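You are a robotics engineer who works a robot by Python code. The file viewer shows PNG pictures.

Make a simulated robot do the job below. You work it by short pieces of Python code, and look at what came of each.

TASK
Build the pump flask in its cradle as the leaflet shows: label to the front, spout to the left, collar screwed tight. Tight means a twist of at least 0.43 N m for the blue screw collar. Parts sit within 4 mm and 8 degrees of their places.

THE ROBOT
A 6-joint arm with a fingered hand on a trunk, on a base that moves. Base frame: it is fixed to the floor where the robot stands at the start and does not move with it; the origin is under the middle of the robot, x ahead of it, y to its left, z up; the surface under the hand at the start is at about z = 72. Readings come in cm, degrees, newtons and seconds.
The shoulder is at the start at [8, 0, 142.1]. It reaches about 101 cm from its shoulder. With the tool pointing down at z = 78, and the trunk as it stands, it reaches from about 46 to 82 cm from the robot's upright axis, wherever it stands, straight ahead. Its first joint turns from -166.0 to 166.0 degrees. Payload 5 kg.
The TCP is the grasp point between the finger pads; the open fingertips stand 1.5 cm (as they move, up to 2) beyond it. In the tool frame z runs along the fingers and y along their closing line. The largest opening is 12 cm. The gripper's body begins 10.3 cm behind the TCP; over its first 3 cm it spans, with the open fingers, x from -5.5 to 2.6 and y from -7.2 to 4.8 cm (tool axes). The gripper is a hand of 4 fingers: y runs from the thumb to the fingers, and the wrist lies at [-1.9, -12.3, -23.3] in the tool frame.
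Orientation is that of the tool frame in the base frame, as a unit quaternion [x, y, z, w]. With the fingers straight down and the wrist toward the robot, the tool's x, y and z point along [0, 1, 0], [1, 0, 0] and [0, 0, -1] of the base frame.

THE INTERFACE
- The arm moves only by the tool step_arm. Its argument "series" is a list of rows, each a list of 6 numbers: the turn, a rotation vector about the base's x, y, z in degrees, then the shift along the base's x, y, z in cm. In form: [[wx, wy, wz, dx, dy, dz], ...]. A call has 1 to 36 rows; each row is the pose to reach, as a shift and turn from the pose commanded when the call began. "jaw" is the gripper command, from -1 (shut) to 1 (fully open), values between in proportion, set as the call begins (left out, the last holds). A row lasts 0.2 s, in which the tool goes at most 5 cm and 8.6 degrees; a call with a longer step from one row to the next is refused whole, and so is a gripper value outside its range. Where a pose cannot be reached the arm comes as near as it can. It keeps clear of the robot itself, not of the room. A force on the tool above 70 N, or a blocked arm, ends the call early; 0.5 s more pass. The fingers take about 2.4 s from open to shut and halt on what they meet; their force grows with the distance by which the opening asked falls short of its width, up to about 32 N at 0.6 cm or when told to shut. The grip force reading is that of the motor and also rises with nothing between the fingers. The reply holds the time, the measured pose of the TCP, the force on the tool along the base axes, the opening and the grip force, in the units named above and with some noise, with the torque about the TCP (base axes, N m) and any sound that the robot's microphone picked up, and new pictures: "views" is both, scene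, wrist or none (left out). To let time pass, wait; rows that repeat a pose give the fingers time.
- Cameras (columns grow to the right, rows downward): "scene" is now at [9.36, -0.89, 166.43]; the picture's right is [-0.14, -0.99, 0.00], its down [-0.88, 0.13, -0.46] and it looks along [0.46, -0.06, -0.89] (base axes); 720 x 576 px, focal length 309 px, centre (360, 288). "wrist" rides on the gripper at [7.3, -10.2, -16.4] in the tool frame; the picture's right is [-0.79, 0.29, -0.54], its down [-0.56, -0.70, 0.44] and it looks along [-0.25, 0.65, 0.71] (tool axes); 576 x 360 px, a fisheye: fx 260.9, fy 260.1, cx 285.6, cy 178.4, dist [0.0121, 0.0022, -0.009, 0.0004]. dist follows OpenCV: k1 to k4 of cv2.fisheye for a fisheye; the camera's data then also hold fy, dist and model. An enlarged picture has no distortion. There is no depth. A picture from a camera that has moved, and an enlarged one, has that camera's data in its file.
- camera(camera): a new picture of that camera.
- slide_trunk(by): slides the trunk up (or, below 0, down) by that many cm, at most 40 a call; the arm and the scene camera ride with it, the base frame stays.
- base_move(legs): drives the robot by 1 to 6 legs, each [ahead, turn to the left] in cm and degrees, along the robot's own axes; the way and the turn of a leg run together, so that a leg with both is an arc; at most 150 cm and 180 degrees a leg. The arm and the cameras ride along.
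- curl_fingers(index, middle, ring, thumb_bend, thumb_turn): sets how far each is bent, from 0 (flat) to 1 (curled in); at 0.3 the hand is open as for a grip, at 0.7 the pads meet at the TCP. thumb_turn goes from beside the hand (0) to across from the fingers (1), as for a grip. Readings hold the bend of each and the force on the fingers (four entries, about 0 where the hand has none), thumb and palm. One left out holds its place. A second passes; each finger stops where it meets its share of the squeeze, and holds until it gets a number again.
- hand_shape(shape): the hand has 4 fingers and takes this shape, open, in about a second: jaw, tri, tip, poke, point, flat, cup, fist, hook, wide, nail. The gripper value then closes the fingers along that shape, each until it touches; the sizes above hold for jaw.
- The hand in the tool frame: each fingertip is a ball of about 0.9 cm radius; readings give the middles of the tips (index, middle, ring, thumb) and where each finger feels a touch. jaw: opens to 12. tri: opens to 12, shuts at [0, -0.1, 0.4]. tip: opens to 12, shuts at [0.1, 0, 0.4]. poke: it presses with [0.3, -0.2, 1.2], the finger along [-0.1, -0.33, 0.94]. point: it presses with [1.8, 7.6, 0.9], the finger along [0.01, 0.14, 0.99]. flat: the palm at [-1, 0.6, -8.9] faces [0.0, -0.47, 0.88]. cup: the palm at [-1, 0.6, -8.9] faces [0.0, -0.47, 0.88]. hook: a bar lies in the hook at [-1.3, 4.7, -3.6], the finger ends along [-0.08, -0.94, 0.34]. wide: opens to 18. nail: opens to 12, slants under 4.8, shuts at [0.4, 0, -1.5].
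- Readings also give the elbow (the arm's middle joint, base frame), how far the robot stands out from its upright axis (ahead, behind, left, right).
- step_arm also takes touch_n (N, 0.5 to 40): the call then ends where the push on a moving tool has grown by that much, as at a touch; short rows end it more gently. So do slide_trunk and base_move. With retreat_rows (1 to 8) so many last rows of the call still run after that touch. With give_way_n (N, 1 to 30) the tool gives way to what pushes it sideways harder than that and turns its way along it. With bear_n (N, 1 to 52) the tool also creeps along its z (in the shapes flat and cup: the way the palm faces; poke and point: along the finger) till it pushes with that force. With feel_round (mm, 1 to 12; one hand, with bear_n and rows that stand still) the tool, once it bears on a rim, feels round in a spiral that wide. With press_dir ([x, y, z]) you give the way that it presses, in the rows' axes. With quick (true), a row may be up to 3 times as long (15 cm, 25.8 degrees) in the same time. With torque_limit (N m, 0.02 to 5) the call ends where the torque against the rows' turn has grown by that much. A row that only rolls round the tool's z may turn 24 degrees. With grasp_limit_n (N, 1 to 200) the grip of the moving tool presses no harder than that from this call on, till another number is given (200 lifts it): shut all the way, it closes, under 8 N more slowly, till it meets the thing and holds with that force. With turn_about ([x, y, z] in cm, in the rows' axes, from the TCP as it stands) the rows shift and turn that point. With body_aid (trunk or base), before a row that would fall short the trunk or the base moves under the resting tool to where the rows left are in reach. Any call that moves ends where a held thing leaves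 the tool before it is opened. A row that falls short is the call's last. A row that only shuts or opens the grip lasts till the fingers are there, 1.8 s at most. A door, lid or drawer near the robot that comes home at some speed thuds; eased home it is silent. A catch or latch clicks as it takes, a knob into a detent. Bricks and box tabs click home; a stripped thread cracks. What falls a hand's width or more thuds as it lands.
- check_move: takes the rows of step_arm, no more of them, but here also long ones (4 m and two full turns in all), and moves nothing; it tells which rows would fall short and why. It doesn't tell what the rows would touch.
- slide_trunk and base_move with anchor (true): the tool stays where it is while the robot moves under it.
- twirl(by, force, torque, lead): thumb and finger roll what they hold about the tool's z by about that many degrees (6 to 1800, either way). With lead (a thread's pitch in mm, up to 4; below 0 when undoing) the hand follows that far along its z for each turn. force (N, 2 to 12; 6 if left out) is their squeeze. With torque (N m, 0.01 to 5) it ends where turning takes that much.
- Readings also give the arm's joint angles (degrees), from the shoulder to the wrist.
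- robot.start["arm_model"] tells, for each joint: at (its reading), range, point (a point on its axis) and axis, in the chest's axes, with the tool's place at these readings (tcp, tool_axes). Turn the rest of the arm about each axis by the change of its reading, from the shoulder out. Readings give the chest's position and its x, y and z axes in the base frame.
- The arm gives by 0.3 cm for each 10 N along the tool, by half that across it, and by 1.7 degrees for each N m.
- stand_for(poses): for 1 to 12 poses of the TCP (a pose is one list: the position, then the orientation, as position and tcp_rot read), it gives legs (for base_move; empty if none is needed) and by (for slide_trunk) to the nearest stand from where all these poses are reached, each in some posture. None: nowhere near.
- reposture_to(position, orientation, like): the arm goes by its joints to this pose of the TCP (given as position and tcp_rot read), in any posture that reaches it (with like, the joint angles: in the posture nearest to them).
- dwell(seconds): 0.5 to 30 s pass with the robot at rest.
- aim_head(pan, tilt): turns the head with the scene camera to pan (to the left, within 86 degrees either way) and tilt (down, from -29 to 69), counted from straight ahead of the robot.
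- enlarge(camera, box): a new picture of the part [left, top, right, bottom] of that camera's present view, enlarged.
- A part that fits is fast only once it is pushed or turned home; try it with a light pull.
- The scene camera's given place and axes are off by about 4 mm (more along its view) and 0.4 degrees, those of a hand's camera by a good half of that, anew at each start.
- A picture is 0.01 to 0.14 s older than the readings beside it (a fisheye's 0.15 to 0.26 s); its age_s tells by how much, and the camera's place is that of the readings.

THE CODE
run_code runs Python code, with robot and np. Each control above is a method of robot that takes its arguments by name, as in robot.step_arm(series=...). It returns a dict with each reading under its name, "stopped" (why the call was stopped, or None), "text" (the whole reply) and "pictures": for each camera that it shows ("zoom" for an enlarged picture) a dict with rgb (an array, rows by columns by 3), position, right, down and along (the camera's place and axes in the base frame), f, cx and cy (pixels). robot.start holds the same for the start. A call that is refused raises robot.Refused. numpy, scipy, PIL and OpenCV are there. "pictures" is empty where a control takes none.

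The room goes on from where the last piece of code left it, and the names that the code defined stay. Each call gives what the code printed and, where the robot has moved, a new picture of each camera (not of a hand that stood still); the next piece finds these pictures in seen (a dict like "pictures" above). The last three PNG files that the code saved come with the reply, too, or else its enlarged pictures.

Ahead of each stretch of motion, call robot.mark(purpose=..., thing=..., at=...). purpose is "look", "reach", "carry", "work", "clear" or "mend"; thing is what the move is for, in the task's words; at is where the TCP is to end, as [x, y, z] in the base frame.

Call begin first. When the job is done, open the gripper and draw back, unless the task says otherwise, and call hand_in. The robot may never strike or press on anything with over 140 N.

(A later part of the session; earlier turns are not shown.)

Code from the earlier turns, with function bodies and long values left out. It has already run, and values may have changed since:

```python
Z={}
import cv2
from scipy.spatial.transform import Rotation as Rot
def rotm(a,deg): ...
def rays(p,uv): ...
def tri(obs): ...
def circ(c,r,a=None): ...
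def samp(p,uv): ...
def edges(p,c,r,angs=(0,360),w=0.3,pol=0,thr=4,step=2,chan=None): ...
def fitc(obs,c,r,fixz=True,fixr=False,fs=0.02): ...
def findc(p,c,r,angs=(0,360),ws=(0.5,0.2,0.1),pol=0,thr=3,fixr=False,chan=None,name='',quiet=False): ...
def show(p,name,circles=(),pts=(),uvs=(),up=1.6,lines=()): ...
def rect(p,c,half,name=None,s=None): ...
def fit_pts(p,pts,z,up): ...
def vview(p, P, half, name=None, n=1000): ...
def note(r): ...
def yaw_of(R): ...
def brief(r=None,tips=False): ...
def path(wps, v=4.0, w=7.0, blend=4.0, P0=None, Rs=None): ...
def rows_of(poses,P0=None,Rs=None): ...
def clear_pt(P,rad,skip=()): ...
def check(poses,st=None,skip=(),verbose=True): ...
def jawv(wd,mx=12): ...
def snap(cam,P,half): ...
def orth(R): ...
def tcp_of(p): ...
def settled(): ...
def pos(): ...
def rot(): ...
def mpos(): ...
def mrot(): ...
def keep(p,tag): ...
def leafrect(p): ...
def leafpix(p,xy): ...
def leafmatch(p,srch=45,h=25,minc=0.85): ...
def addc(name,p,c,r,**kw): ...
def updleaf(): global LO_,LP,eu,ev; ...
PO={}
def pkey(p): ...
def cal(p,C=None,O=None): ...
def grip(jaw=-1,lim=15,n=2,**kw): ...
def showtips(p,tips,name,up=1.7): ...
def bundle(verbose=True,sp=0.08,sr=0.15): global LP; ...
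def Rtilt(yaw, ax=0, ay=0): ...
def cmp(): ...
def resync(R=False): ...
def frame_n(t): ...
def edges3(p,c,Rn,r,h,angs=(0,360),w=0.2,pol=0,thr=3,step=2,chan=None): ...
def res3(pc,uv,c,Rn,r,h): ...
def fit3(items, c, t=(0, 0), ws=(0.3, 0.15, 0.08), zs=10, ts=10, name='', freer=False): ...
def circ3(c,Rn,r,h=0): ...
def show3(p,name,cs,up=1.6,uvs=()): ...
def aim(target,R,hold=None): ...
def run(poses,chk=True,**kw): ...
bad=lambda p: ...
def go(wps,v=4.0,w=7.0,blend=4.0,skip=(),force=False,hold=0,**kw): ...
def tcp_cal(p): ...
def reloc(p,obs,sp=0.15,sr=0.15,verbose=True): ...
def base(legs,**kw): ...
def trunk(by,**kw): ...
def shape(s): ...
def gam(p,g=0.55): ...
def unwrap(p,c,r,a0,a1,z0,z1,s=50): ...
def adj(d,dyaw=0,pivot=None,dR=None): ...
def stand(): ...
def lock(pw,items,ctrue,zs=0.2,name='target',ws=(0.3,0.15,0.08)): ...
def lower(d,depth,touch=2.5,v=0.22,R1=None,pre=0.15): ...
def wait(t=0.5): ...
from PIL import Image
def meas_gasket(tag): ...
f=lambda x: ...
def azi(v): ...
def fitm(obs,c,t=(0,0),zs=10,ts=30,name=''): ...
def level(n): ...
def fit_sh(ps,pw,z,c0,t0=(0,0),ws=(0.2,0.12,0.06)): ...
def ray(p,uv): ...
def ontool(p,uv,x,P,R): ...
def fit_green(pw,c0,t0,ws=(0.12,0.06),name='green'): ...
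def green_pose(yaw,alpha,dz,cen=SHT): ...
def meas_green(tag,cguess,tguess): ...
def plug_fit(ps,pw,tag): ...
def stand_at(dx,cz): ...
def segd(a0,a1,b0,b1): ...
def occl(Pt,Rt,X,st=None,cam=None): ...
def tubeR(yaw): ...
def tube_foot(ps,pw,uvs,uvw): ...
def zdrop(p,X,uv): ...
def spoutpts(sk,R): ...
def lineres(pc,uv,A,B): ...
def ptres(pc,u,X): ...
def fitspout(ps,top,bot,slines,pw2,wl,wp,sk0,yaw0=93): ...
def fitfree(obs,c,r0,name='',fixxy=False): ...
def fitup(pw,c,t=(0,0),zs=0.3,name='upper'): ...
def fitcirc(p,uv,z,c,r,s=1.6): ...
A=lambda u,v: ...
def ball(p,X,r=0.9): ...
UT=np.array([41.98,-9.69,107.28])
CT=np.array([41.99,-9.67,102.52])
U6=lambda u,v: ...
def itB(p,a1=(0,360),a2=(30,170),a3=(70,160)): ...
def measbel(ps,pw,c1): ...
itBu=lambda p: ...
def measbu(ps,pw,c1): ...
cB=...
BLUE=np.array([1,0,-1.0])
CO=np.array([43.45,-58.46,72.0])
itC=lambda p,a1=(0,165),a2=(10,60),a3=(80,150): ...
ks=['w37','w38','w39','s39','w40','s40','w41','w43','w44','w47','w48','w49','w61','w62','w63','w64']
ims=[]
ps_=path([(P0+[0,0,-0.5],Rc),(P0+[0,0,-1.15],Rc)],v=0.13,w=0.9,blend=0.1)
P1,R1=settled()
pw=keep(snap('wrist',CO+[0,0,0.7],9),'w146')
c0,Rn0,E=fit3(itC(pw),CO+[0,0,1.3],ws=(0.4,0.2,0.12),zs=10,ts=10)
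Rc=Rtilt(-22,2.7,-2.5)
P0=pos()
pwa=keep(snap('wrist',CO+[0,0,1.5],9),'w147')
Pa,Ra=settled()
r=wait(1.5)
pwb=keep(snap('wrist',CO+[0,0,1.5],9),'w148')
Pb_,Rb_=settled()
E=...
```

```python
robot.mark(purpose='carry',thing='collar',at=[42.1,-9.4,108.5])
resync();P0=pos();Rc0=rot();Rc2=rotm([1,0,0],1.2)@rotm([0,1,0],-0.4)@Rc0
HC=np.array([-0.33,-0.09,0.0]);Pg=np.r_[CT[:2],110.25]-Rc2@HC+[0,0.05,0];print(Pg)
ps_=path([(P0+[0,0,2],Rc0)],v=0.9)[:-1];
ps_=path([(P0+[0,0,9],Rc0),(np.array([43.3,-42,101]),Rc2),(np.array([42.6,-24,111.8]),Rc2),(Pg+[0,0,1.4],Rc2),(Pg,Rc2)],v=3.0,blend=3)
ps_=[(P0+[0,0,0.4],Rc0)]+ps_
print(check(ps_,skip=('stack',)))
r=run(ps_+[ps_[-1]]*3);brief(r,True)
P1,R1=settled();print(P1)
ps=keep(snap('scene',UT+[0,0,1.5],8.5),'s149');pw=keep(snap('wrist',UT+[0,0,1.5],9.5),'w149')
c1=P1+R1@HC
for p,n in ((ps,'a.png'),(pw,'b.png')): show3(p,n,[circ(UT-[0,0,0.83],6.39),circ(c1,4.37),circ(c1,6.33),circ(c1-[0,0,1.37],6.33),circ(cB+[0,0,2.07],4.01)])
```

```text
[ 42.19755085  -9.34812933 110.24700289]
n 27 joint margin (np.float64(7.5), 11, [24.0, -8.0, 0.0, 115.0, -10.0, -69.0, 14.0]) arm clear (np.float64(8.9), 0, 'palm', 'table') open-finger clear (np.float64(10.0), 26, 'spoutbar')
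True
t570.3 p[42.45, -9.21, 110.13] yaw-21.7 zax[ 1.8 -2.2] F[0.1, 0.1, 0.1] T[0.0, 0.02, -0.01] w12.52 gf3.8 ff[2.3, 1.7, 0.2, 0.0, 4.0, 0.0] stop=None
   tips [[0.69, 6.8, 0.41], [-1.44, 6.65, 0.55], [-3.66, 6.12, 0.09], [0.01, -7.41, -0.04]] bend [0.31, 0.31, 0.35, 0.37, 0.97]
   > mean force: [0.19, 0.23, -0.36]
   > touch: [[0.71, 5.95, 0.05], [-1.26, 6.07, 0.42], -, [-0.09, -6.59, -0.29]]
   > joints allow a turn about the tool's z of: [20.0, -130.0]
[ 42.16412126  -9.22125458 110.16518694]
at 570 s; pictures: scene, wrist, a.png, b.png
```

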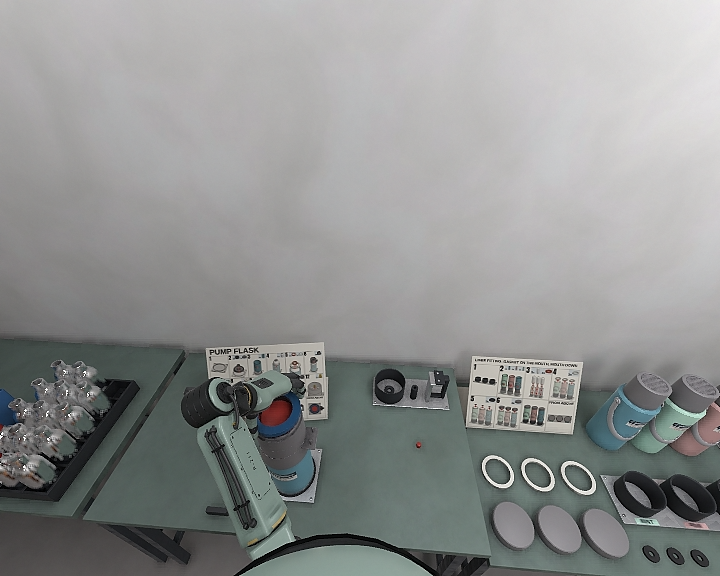

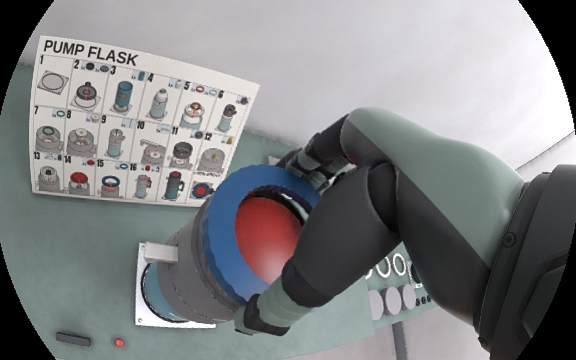

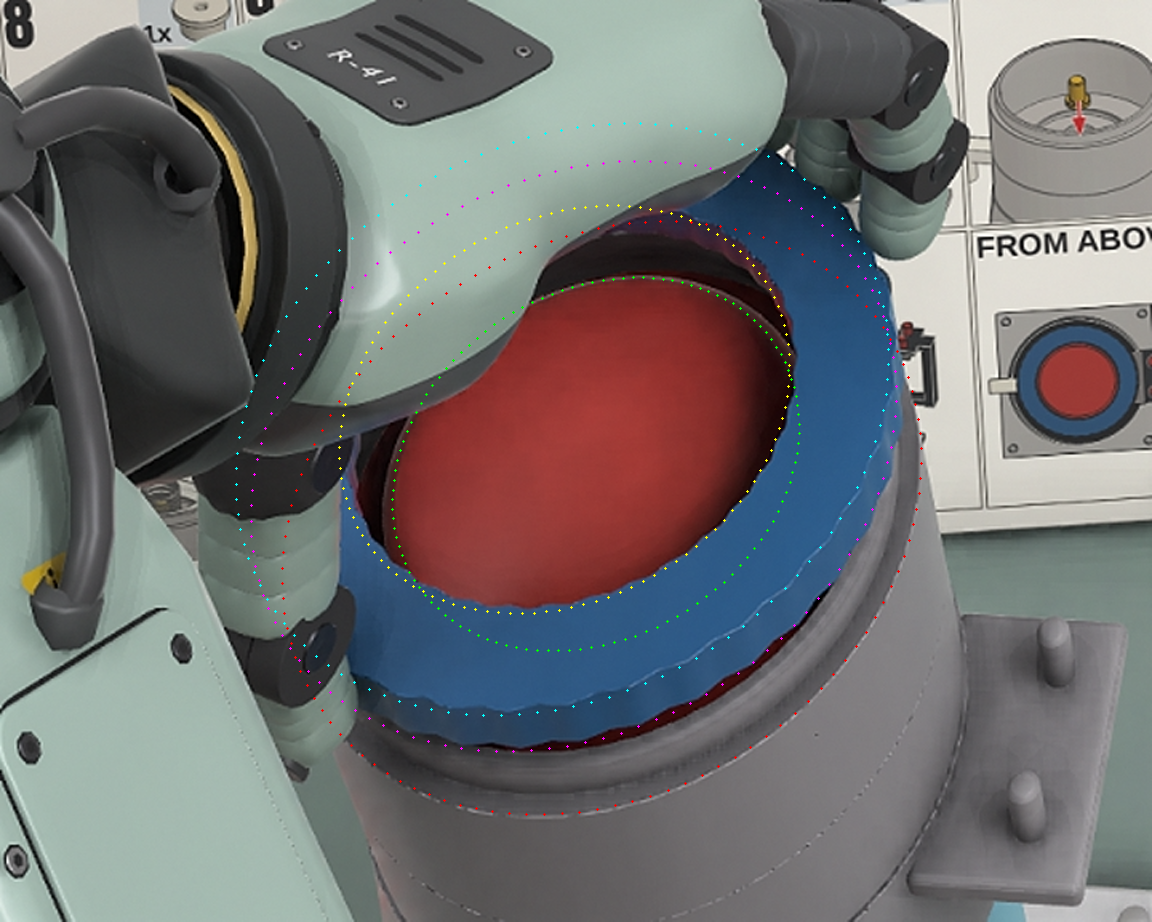

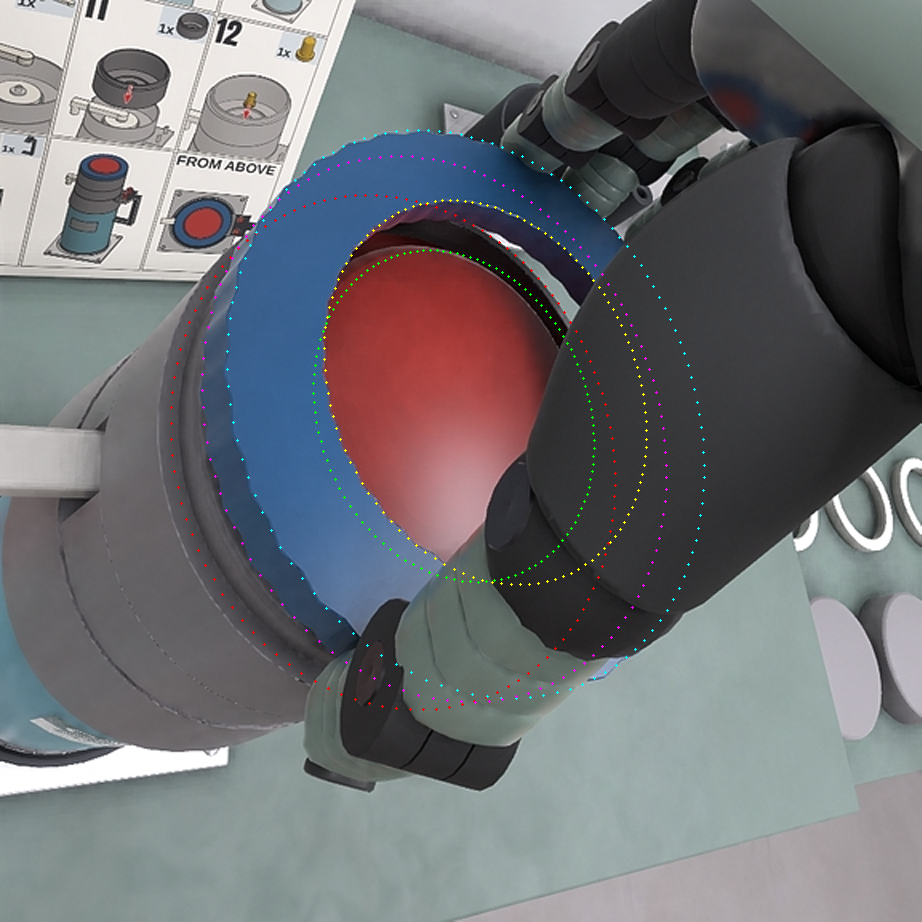

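```python
def meascol(ps,pw,c1,wsa=(85,165)):
    PO.clear()
    # step ring as the common reference: h=-0.83, r=6.42
    cU,_,E=fit3([(ps,6.42,-0.83,(170,280),-1)],UT,ws=(0.2,0.1,0.06),zs=0.003,ts=0.02,name='step scene')
    off=lock(pw,[(pw,6.42,-0.83,wsa,-1)],cU,zs=0.02,ws=(0.35,0.15,0.08));print('off',off.round(2))
    its=[(ps,4.37,0,(130,320),-BLUE),(ps,6.33,-1.37,(170,270),BLUE)]+itC(pw)
    c,Rn,E=fit3(its,c1+off,ws=(0.3,0.2,0.12),name='collar')
    for p,n,e in ((ps,'a.png',E[:2]),(pw,'b.png',E[2:])): show3(p,n,[circ(cU-[0,0,0.83],6.42),circ3(c,Rn,4.37,0),circ3(c,Rn,6.33,0),circ3(c,Rn,6.33,-1.37)],uvs=e)
    PO.clear();return c,Rn,cU
# reference: how the step fit reads on the bare housing
p0=Z['s138'];a,_,_=fit3([(p0,6.42,-0.83,(170,280),-1)],UT,ws=(0.2,0.1,0.06),zs=0.003,ts=0.02,name='bare step');b,_,_=fit3([(p0,5.59,0,(0,360),1)],UT,ws=(0.15,0.08),zs=0.003,ts=0.02,name='bare rim');BIAS=b-a
x=fitfree([(p0,1.6,[(530,812),(420,798),(330,745),(270,660),(248,560),(640,795),(750,735),(850,630),(910,520),(932,420)])],np.r_[b[:2],106.45],6.4,'step',True)
c,Rn,cU=meascol(ps,pw,c1);print('delta',(cU+BIAS-c).round(2))
```

```text
bare step c [ 41.929  -9.681 107.28 ] tilt(rx,ry) [ 0. -0.] dr -0.0 n 53 [53] rms 0.007
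bare rim c [ 41.971  -9.653 107.28 ] tilt(rx,ry) [-0.    0.01] dr -0.0 n 180 [180] rms 0.007
step c [ 41.97  -9.65 106.24] r 6.36 rms 0.068
step scene c [ 41.922  -9.714 107.28 ] tilt(rx,ry) [ 0. -0.] dr -0.0 n 40 [40] rms 0.005
target c [ 41.567 -10.056 107.28 ] tilt(rx,ry) [0. 0.] dr 0.0 n 10 [14] rms 0.021
off [ 0.36  0.34 -0.  ]
collar c [ 42.5    -9.322 109.591] tilt(rx,ry) [ 2.18 -2.69] dr 0.0 n 160 [95, 50, 45, 25, 25, 35, 30] rms 0.021
delta [-0.54 -0.36 -2.31]
at 570 s; pictures: a.png, b.png
```

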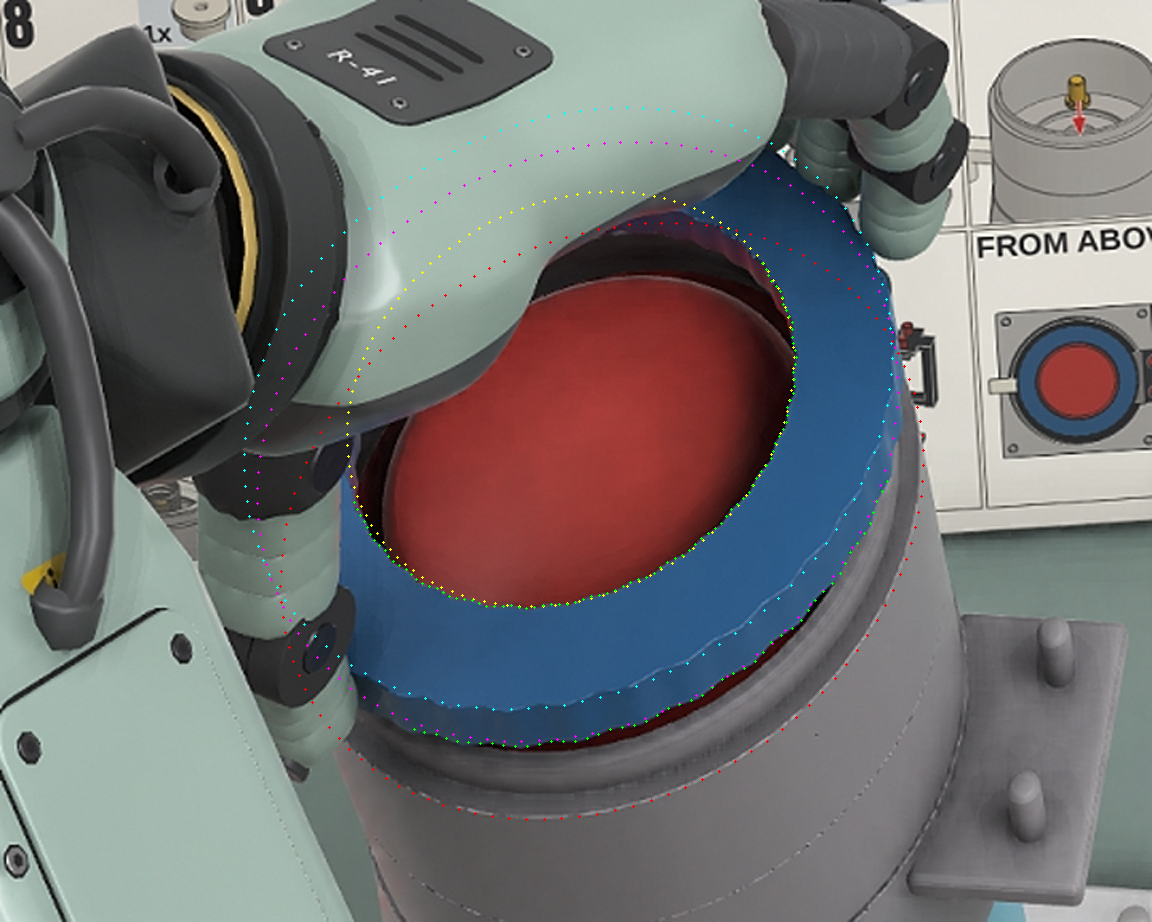

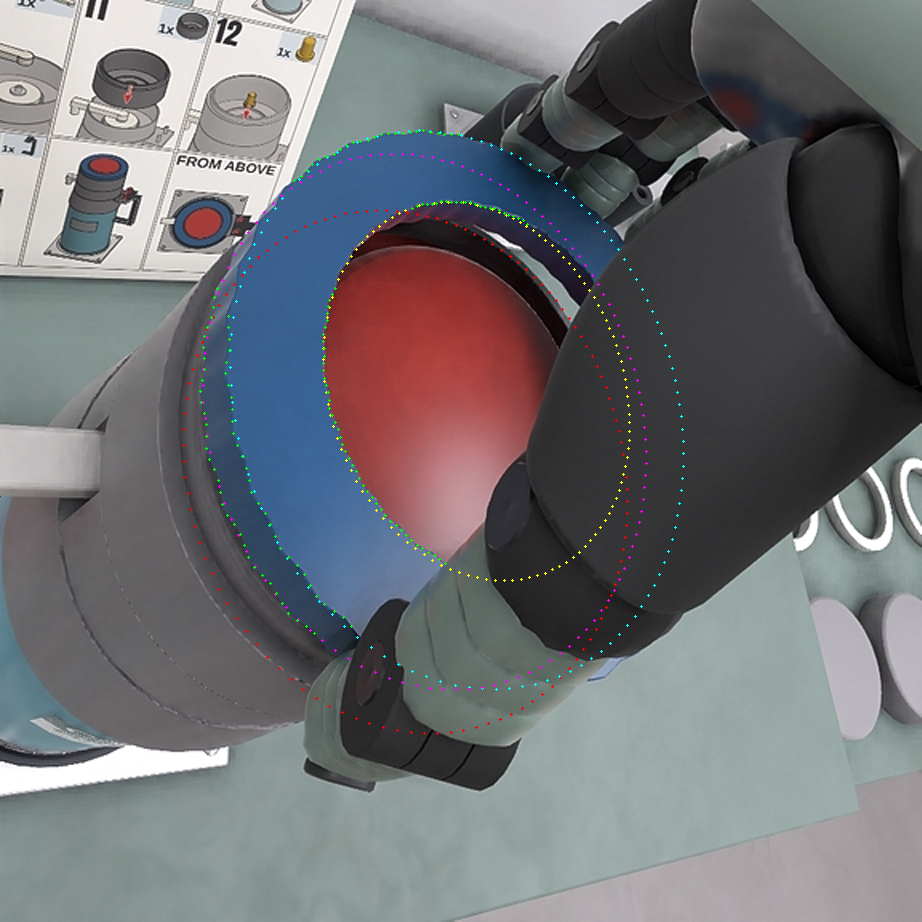

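```python
P,R=settled();print(P,R,pos())
c1=P+R@HC
ps=snap('scene',c1+[0,0,-2],9);pw=snap('wrist',c1+[0,0,-1],9)
keep(ps,'s150');keep(pw,'w150')
show3(ps,'a.png',[circ(UT-[0,0,0.83],6.42),circ(c1,4.37),circ(c1,6.33)])
show3(pw,'b.png',[circ(UT-[0,0,0.83],6.42),circ(c1,4.37),circ(c1,6.33)])
Image.fromarray(robot.camera(camera='scene')['pictures']['scene']['rgb']).save('c.png')
```

```text
[ 42.16412126  -9.22125458 110.16518694] [[ 0.3715738   0.92784792  0.03211139]
 [ 0.92807635 -0.37030263 -0.0393732 ]
 [-0.02464141  0.04443187 -0.99870847]] [ 42.19755085  -9.34812933 110.24700289]
at 570 s; pictures: a.png, b.png, c.png
```

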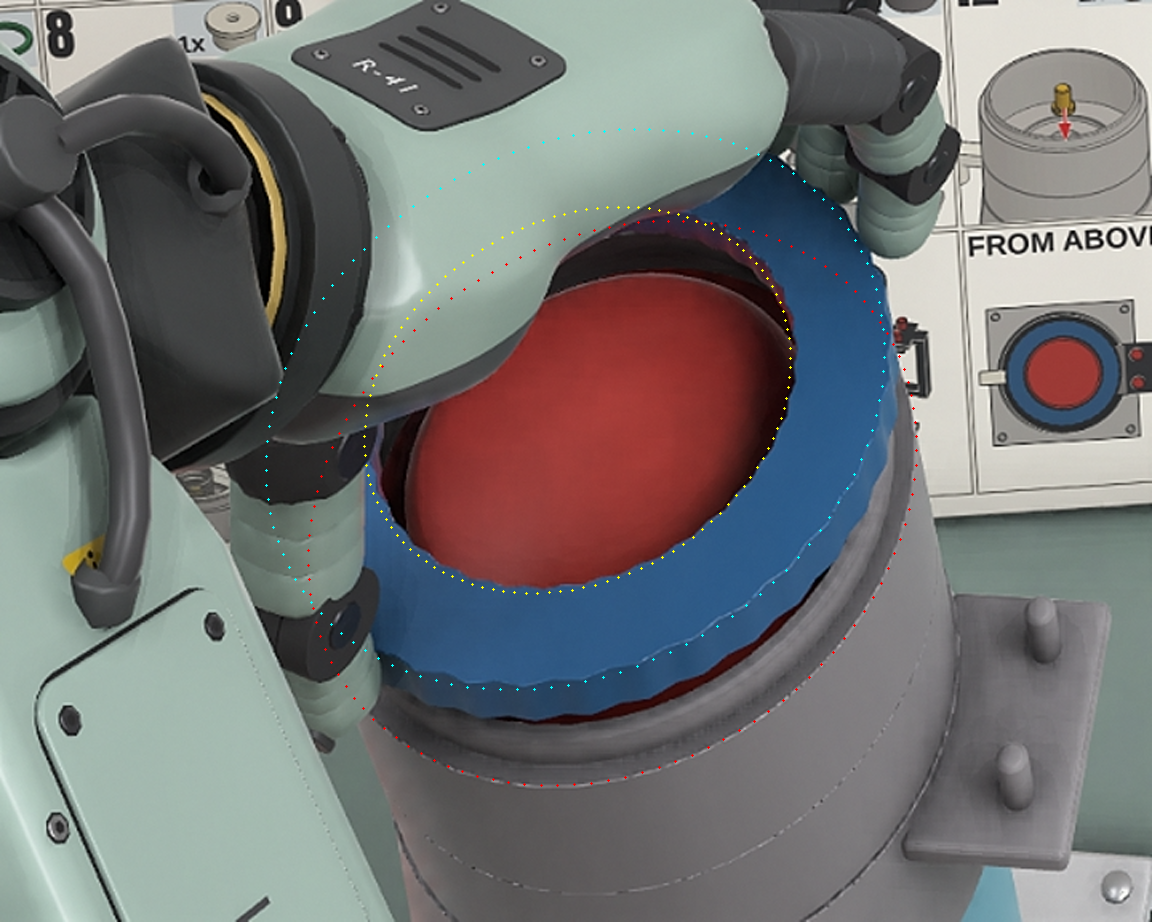

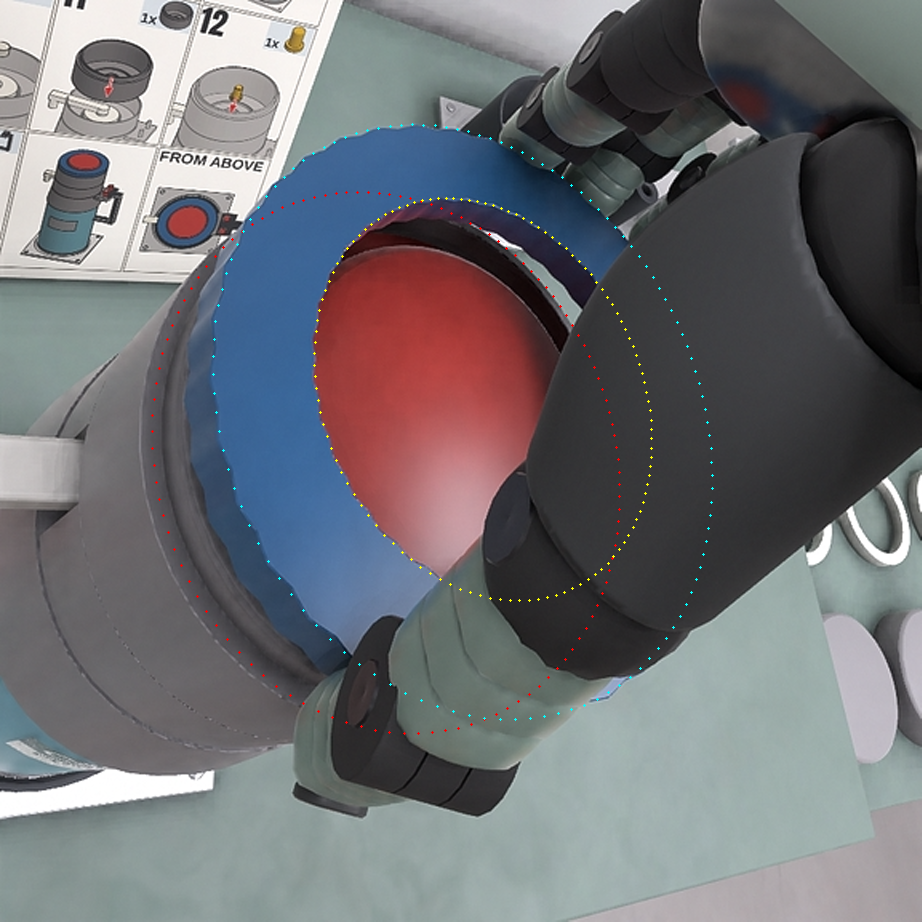

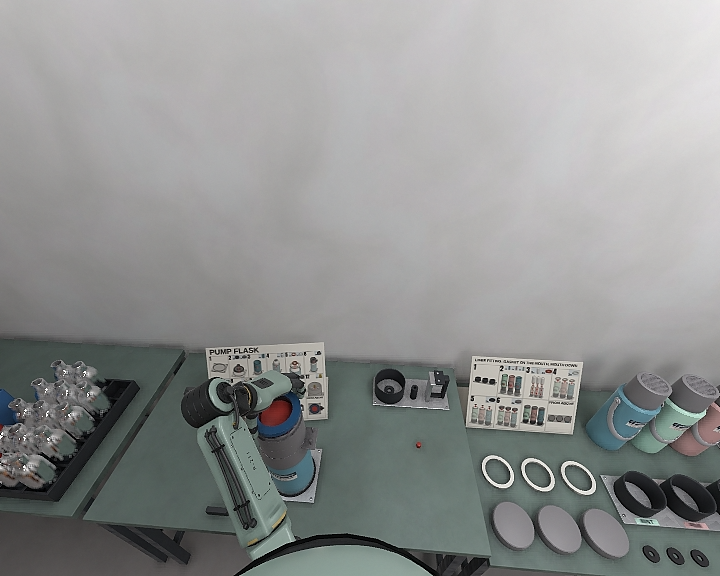

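```python
PO.clear()
cU,_,E=fit3([(ps,6.42,-0.83,(170,280),-1)],UT,ws=(0.2,0.1,0.06),zs=0.003,ts=0.02,name='step scene')
for pol in (1,-1):
    cw,_,Ew=fit3([(pw,6.42,-0.83,(70,165),pol)],cU+[-0.04,0.22,0],ws=(0.12,0.08,0.06),zs=0.02,ts=0.05,name='step wrist %d'%pol)
    show3(pw,'a.png' if pol==1 else 'b.png',[circ(cw-[0,0,0.83],6.42)],uvs=Ew)
```

```text
step scene c [ 41.924  -9.722 107.28 ] tilt(rx,ry) [ 0. -0.] dr -0.0 n 36 [36] rms 0.007
step wrist 1 c [ 41.979  -9.476 107.278] tilt(rx,ry) [-0. -0.] dr -0.0 n 45 [45] rms 0.013
step wrist -1 c [ 41.973  -9.397 107.28 ] tilt(rx,ry) [ 0. -0.] dr 0.0 n 21 [21] rms 0.012
at 570 s; pictures: a.png, b.png
```

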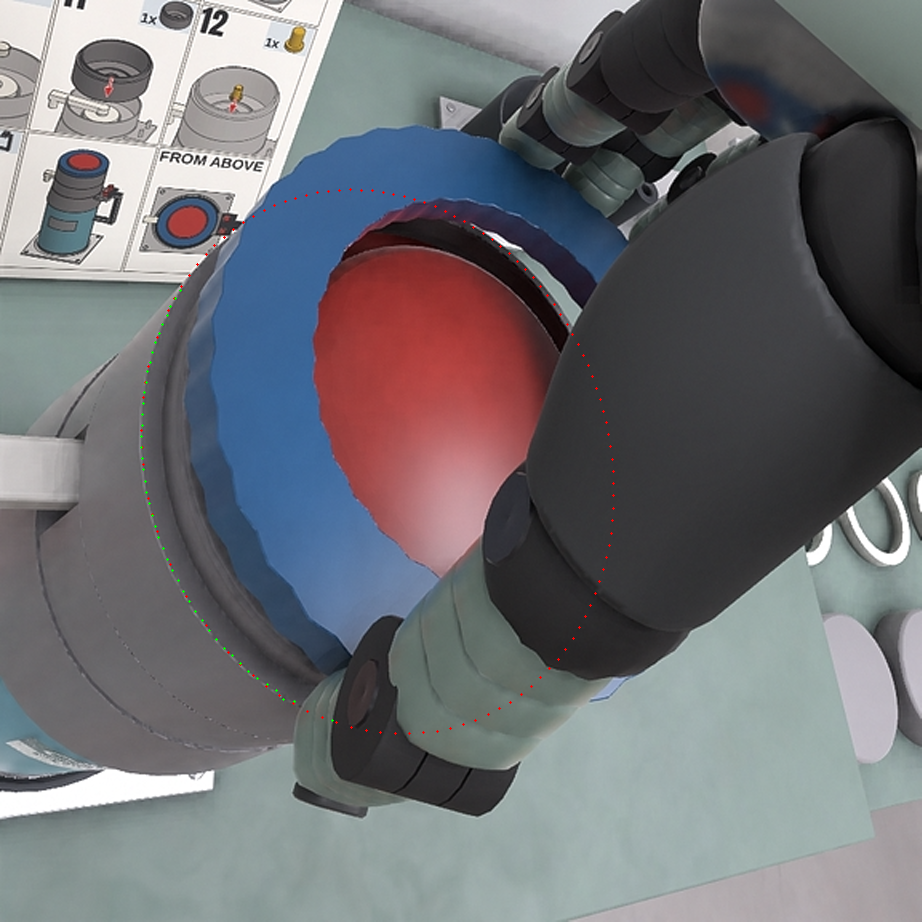

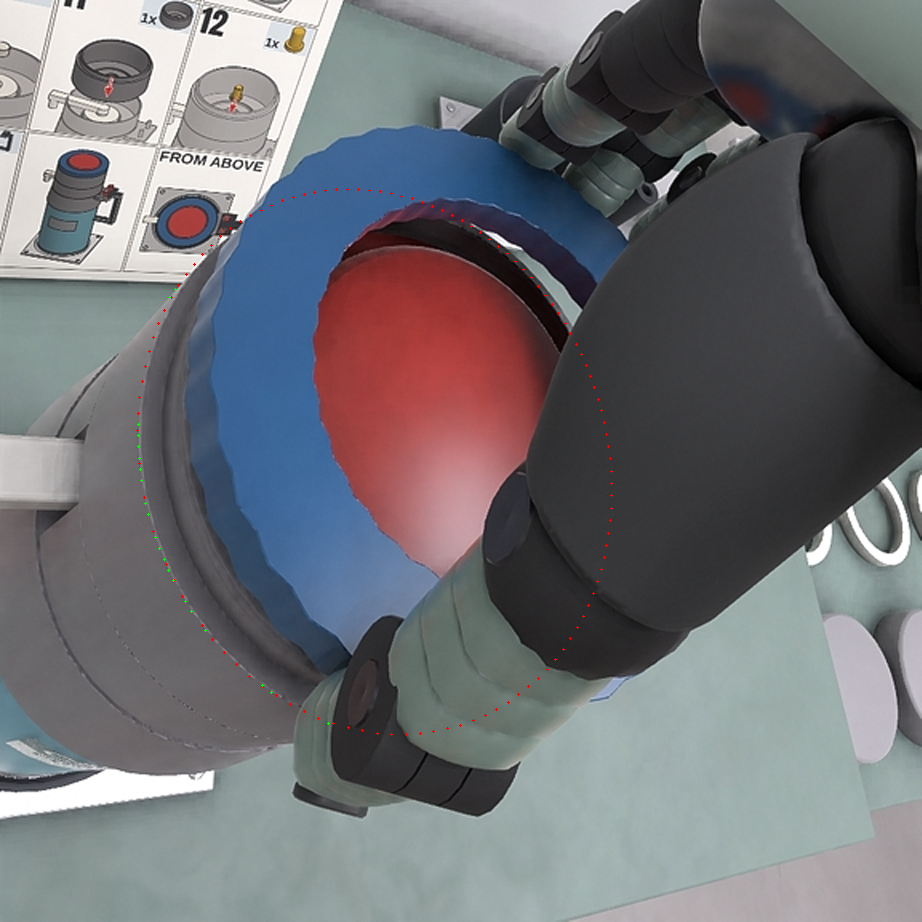

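```python
def meascol2(ps,pw,c1,wsa=(70,165),g=(-0.0,0.2,0),ssa=(170,280)):
    PO.clear()
    cU,_,E=fit3([(ps,6.41,-0.83,ssa,1)],UT,ws=(0.12,0.08,0.06),zs=0.003,ts=0.02,name='step scene')
    cw,_,Ew=fit3([(pw,6.41,-0.83,wsa,1)],cU+g,ws=(0.15,0.08,0.06),zs=0.02,ts=0.05,name='step wrist')
    off=cU-cw;PO[pkey(pw)]=np.r_[off,0,0,0];print('off',off.round(2))
    its=[(ps,4.37,0,(130,320),-BLUE),(ps,6.33,-1.37,(170,270),BLUE)]+itC(pw)
    c,Rn,E=fit3(its,c1+off,ws=(0.3,0.2,0.12),name='collar')
    for p,n,e in ((ps,'a.png',E[:2]),(pw,'b.png',E[2:])): show3(p,n,[circ(cU-[0,0,0.83],6.41),circ3(c,Rn,4.37,0),circ3(c,Rn,6.33,0),circ3(c,Rn,6.33,-1.37)],uvs=e)
    PO.clear();return c,Rn,cU
c,Rn,cU=meascol2(ps,pw,c1)
print('delta',(cU-c).round(2),'c1',c1.round(2))
```

```text
step scene c [ 41.977  -9.658 107.28 ] tilt(rx,ry) [ 0. -0.] dr -0.0 n 54 [54] rms 0.011
step wrist c [ 41.975  -9.466 107.278] tilt(rx,ry) [-0. -0.] dr -0.0 n 45 [45] rms 0.013
off [ 0.   -0.19  0.  ]
collar c [ 41.942  -9.644 110.304] tilt(rx,ry) [-1.26  2.  ] dr -0.0 n 255 [95, 50, 43, 25, 25, 35, 30] rms 0.021
delta [ 0.04 -0.01 -3.02] c1 [ 41.96  -9.49 110.17]
at 570 s; pictures: a.png, b.png
```

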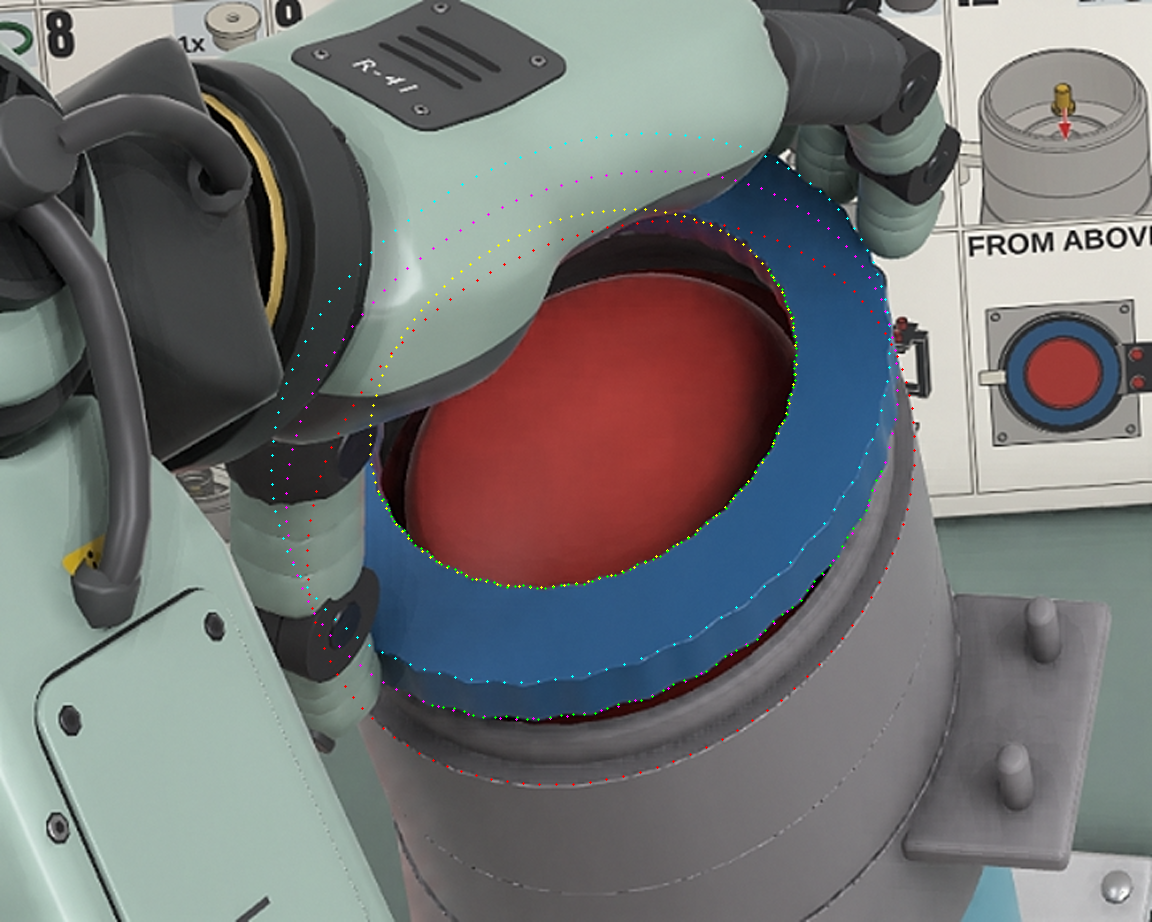

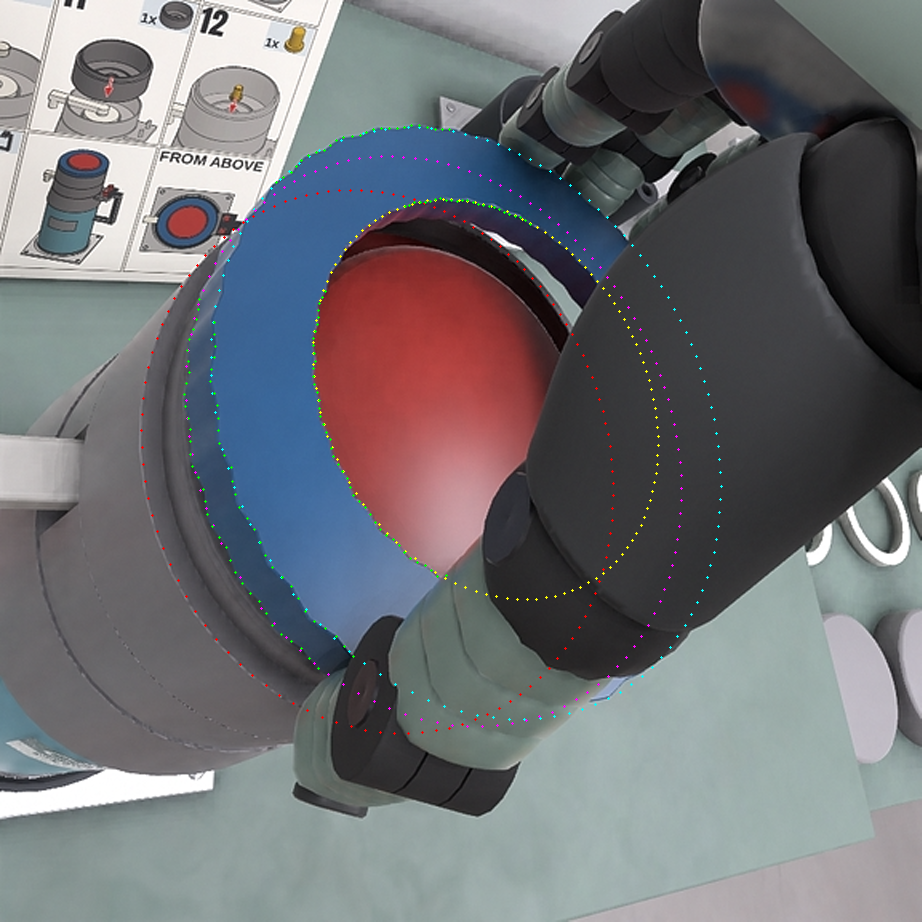

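```python
resync()
dR=Rot.from_rotvec(np.radians([1.26,-2.0,0])*0.9).as_matrix()
tgt=np.array([41.96,-9.70,109.05])   # between neck axis and the button's centre
P1,R1=adj(tgt-c,pivot=c+[0.0,0.15,-0.13],dR=dR)
print(P1.round(2),R1.round(3))
robot.mark(purpose='carry',thing='blue screw collar',at=[float(P1[0]),float(P1[1]),108.0])
r=run(path([(P1,R1)],v=0.35,w=1.0)+[(P1,R1)]*3,touch_n=2.0,chk=False);brief(r,True)
P,R=settled();c1=P+R@HC
ps=snap('scene',c1+[0,0,-2],9);pw=snap('wrist',c1+[0,0,-1],9)
keep(ps,'s151');keep(pw,'w151')
c,Rn,cU=meascol2(ps,pw,c1+[0,0,0.12])
print('delta',(cU-c).round(2),'c1',c1.round(2))
```

```text
[ 42.18  -9.28 108.92] [[ 0.377  0.924  0.066]
 [ 0.926 -0.376 -0.017]
 [ 0.009  0.067 -0.998]]
t572.3 p[42.29, -9.32, 108.95] yaw-21.8 zax[ 3.9 -0.9] F[-0.3, -0.3, -0.1] T[0.02, -0.03, -0.01] w12.52 gf3.5 ff[2.2, 1.7, 0.3, 0.0, 4.0, 0.0] stop=None
   tips [[0.69, 6.8, 0.41], [-1.44, 6.65, 0.55], [-3.66, 6.12, 0.09], [0.01, -7.41, -0.04]] bend [0.31, 0.31, 0.35, 0.37, 0.97]
   > mean force: [0.11, 0.51, 0.01]
   > touch: [[0.7, 5.97, 0.17], [-1.3, 6.15, 0.32], -, [-0.07, -6.65, -0.22]]
   > joints allow a turn about the tool's z of: [30.0, -140.0]
step scene c [ 41.979  -9.656 107.28 ] tilt(rx,ry) [ 0. -0.] dr -0.0 n 55 [55] rms 0.011
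step wrist c [ 41.933  -9.61  107.28 ] tilt(rx,ry) [-0. -0.] dr -0.0 n 42 [42] rms 0.008
off [ 0.05 -0.05  0.  ]
collar c [ 41.924  -9.693 108.975] tilt(rx,ry) [ 0.46 -0.73] dr -0.0 n 272 [95, 50, 43, 25, 25, 35, 30] rms 0.021
delta [ 0.06  0.04 -1.7 ] c1 [ 41.88  -9.67 108.92]
at 572 s; pictures: scene, wrist, a.png, b.png
```

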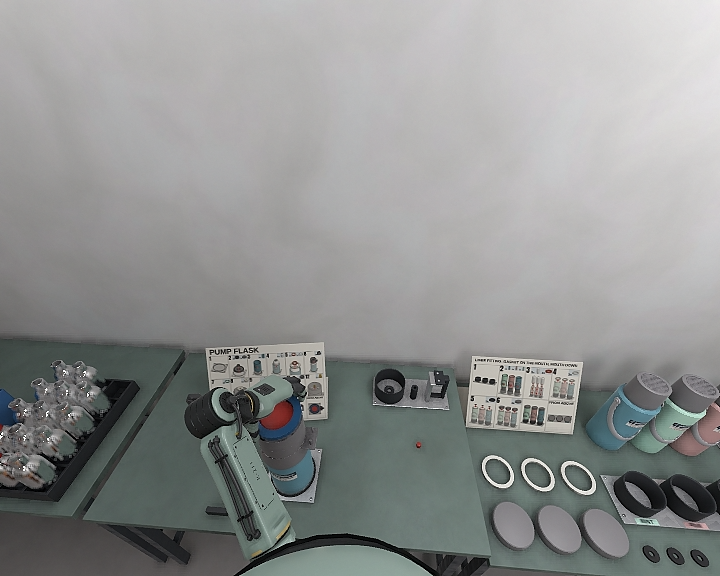

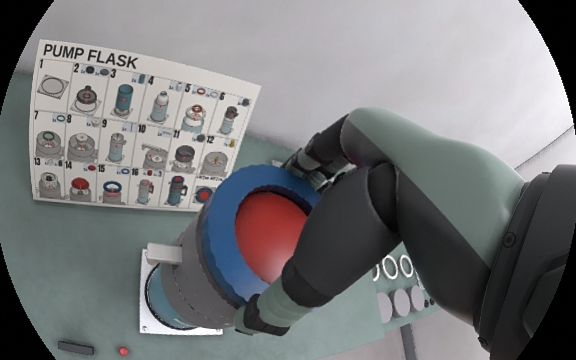

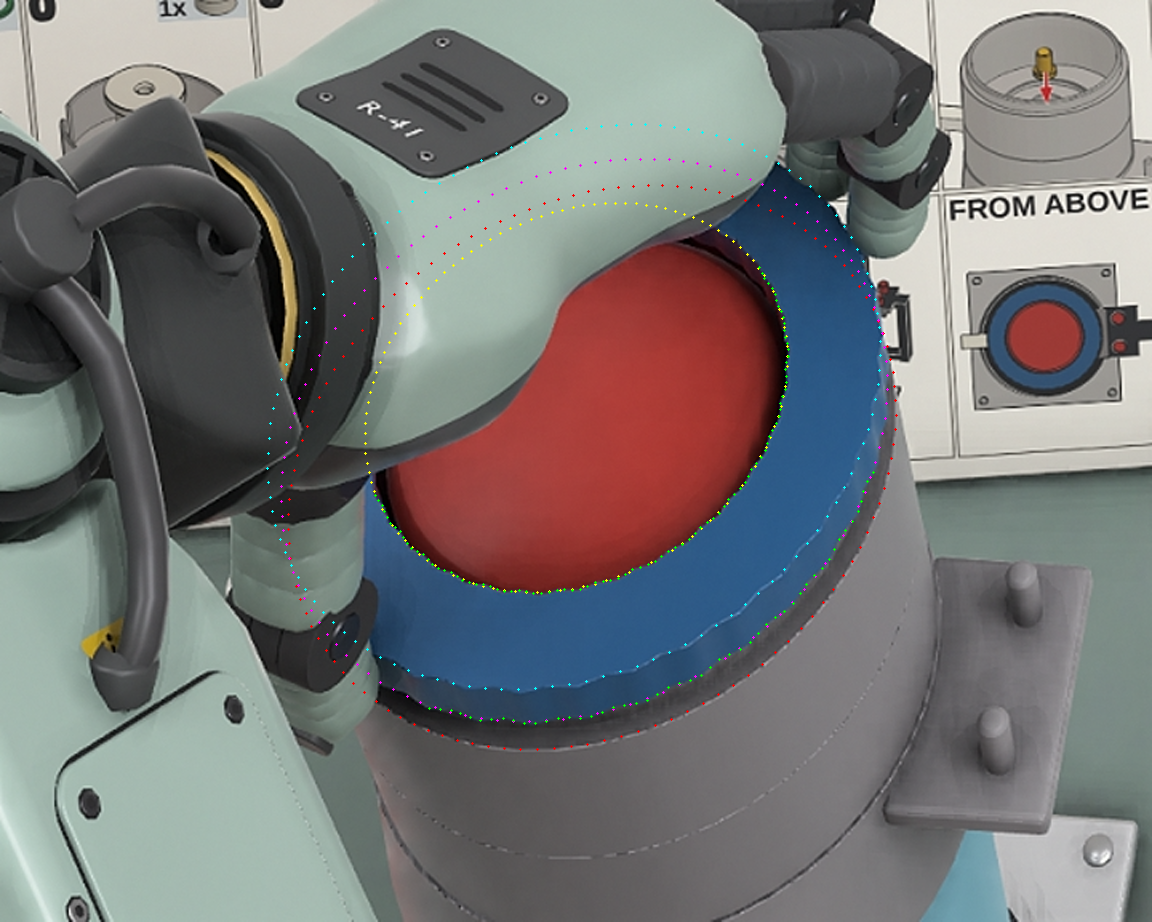

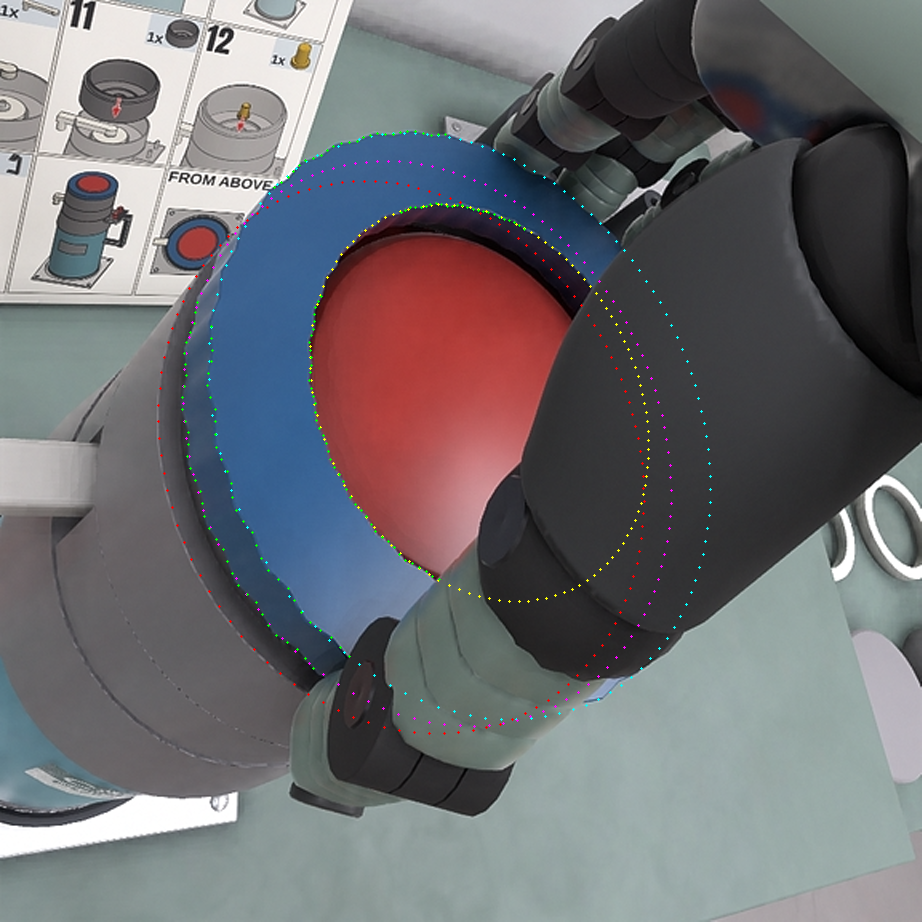

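```python
dR=Rot.from_rotvec(np.radians([-0.3,0.5,0])).as_matrix()
P1,R1=adj([0.04,0.03,0],pivot=c,dR=dR)
r=lower(P1-pos(),1.3,touch=2.0,v=0.12,R1=R1,pre=0.1)
r=wait(0.5)
P,R=settled();c1=P+R@HC
ps=snap('scene',c1+[0,0,-2],9);pw=snap('wrist',c1+[0,0,-1],9)
keep(ps,'s152');keep(pw,'w152')
c,Rn,cU=meascol2(ps,pw,c1+[0,0,0.08],g=(0,0.05,0))
print('delta',(cU-c).round(2),'c1',c1.round(2))
```

```text
t574.5 p[42.54, -9.33, 108.24] yaw-21.9 zax[ 3.3 -1. ] F[-0.3, -1.0, 0.3] T[0.01, 0.12, 0.0] w12.17 gf3.6 ff[2.6, 1.8, 0.1, 0.1, 4.6, 0.0] stop=stopped in row 9: the force on the tool changed by as much as was asked; the commanded pose now lies on the row's line, as far along as the tool got
   tips [[0.81, 6.71, 0.39], [-1.52, 6.69, 0.33], [-3.6, 6.1, 0.01], [0.01, -7.41, -0.04]] bend [0.32, 0.31, 0.35, 0.37, 0.97]
   > touch: [[0.81, 6.03, 0.26], [-1.33, 5.99, 0.43], -, [-0.13, -6.58, -0.31]]
   > joints allow a turn about the tool's z of: [30.0, -140.0]
   > stopped in row 9: the force on the tool changed by as much as was asked; the commanded pose now lies on the row's line, as far along as the tool got
   went [-0.06 -0.04 -0.57]
t575.0 p[42.53, -9.33, 108.24] yaw-21.9 zax[ 3.3 -1. ] F[0.4, -0.9, 0.5] T[0.07, 0.12, -0.01] w12.17 gf3.9 ff[2.6, 2.0, 0.2, 0.0, 4.5, 0.0] stop=None
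   > mean force: [0.36, -0.43, 0.02]
   > touch: [[0.8, 5.97, 0.16], [-1.3, 6.05, 0.44], -, [-0.06, -6.57, -0.4]]
step scene c [ 41.942  -9.641 107.28 ] tilt(rx,ry) [ 0. -0.] dr -0.0 n 55 [55] rms 0.011
step wrist c [ 41.909  -9.595 107.28 ] tilt(rx,ry) [-0.  0.] dr -0.0 n 41 [41] rms 0.007
off [ 0.03 -0.05  0.  ]
collar c [ 41.954  -9.636 108.406] tilt(rx,ry) [0.08 0.59] dr -0.0 n 272 [95, 50, 43, 25, 25, 35, 30] rms 0.022
delta [-0.01 -0.   -1.13] c1 [ 41.91  -9.59 108.35]
at 575 s; pictures: scene, wrist, a.png, b.png
```

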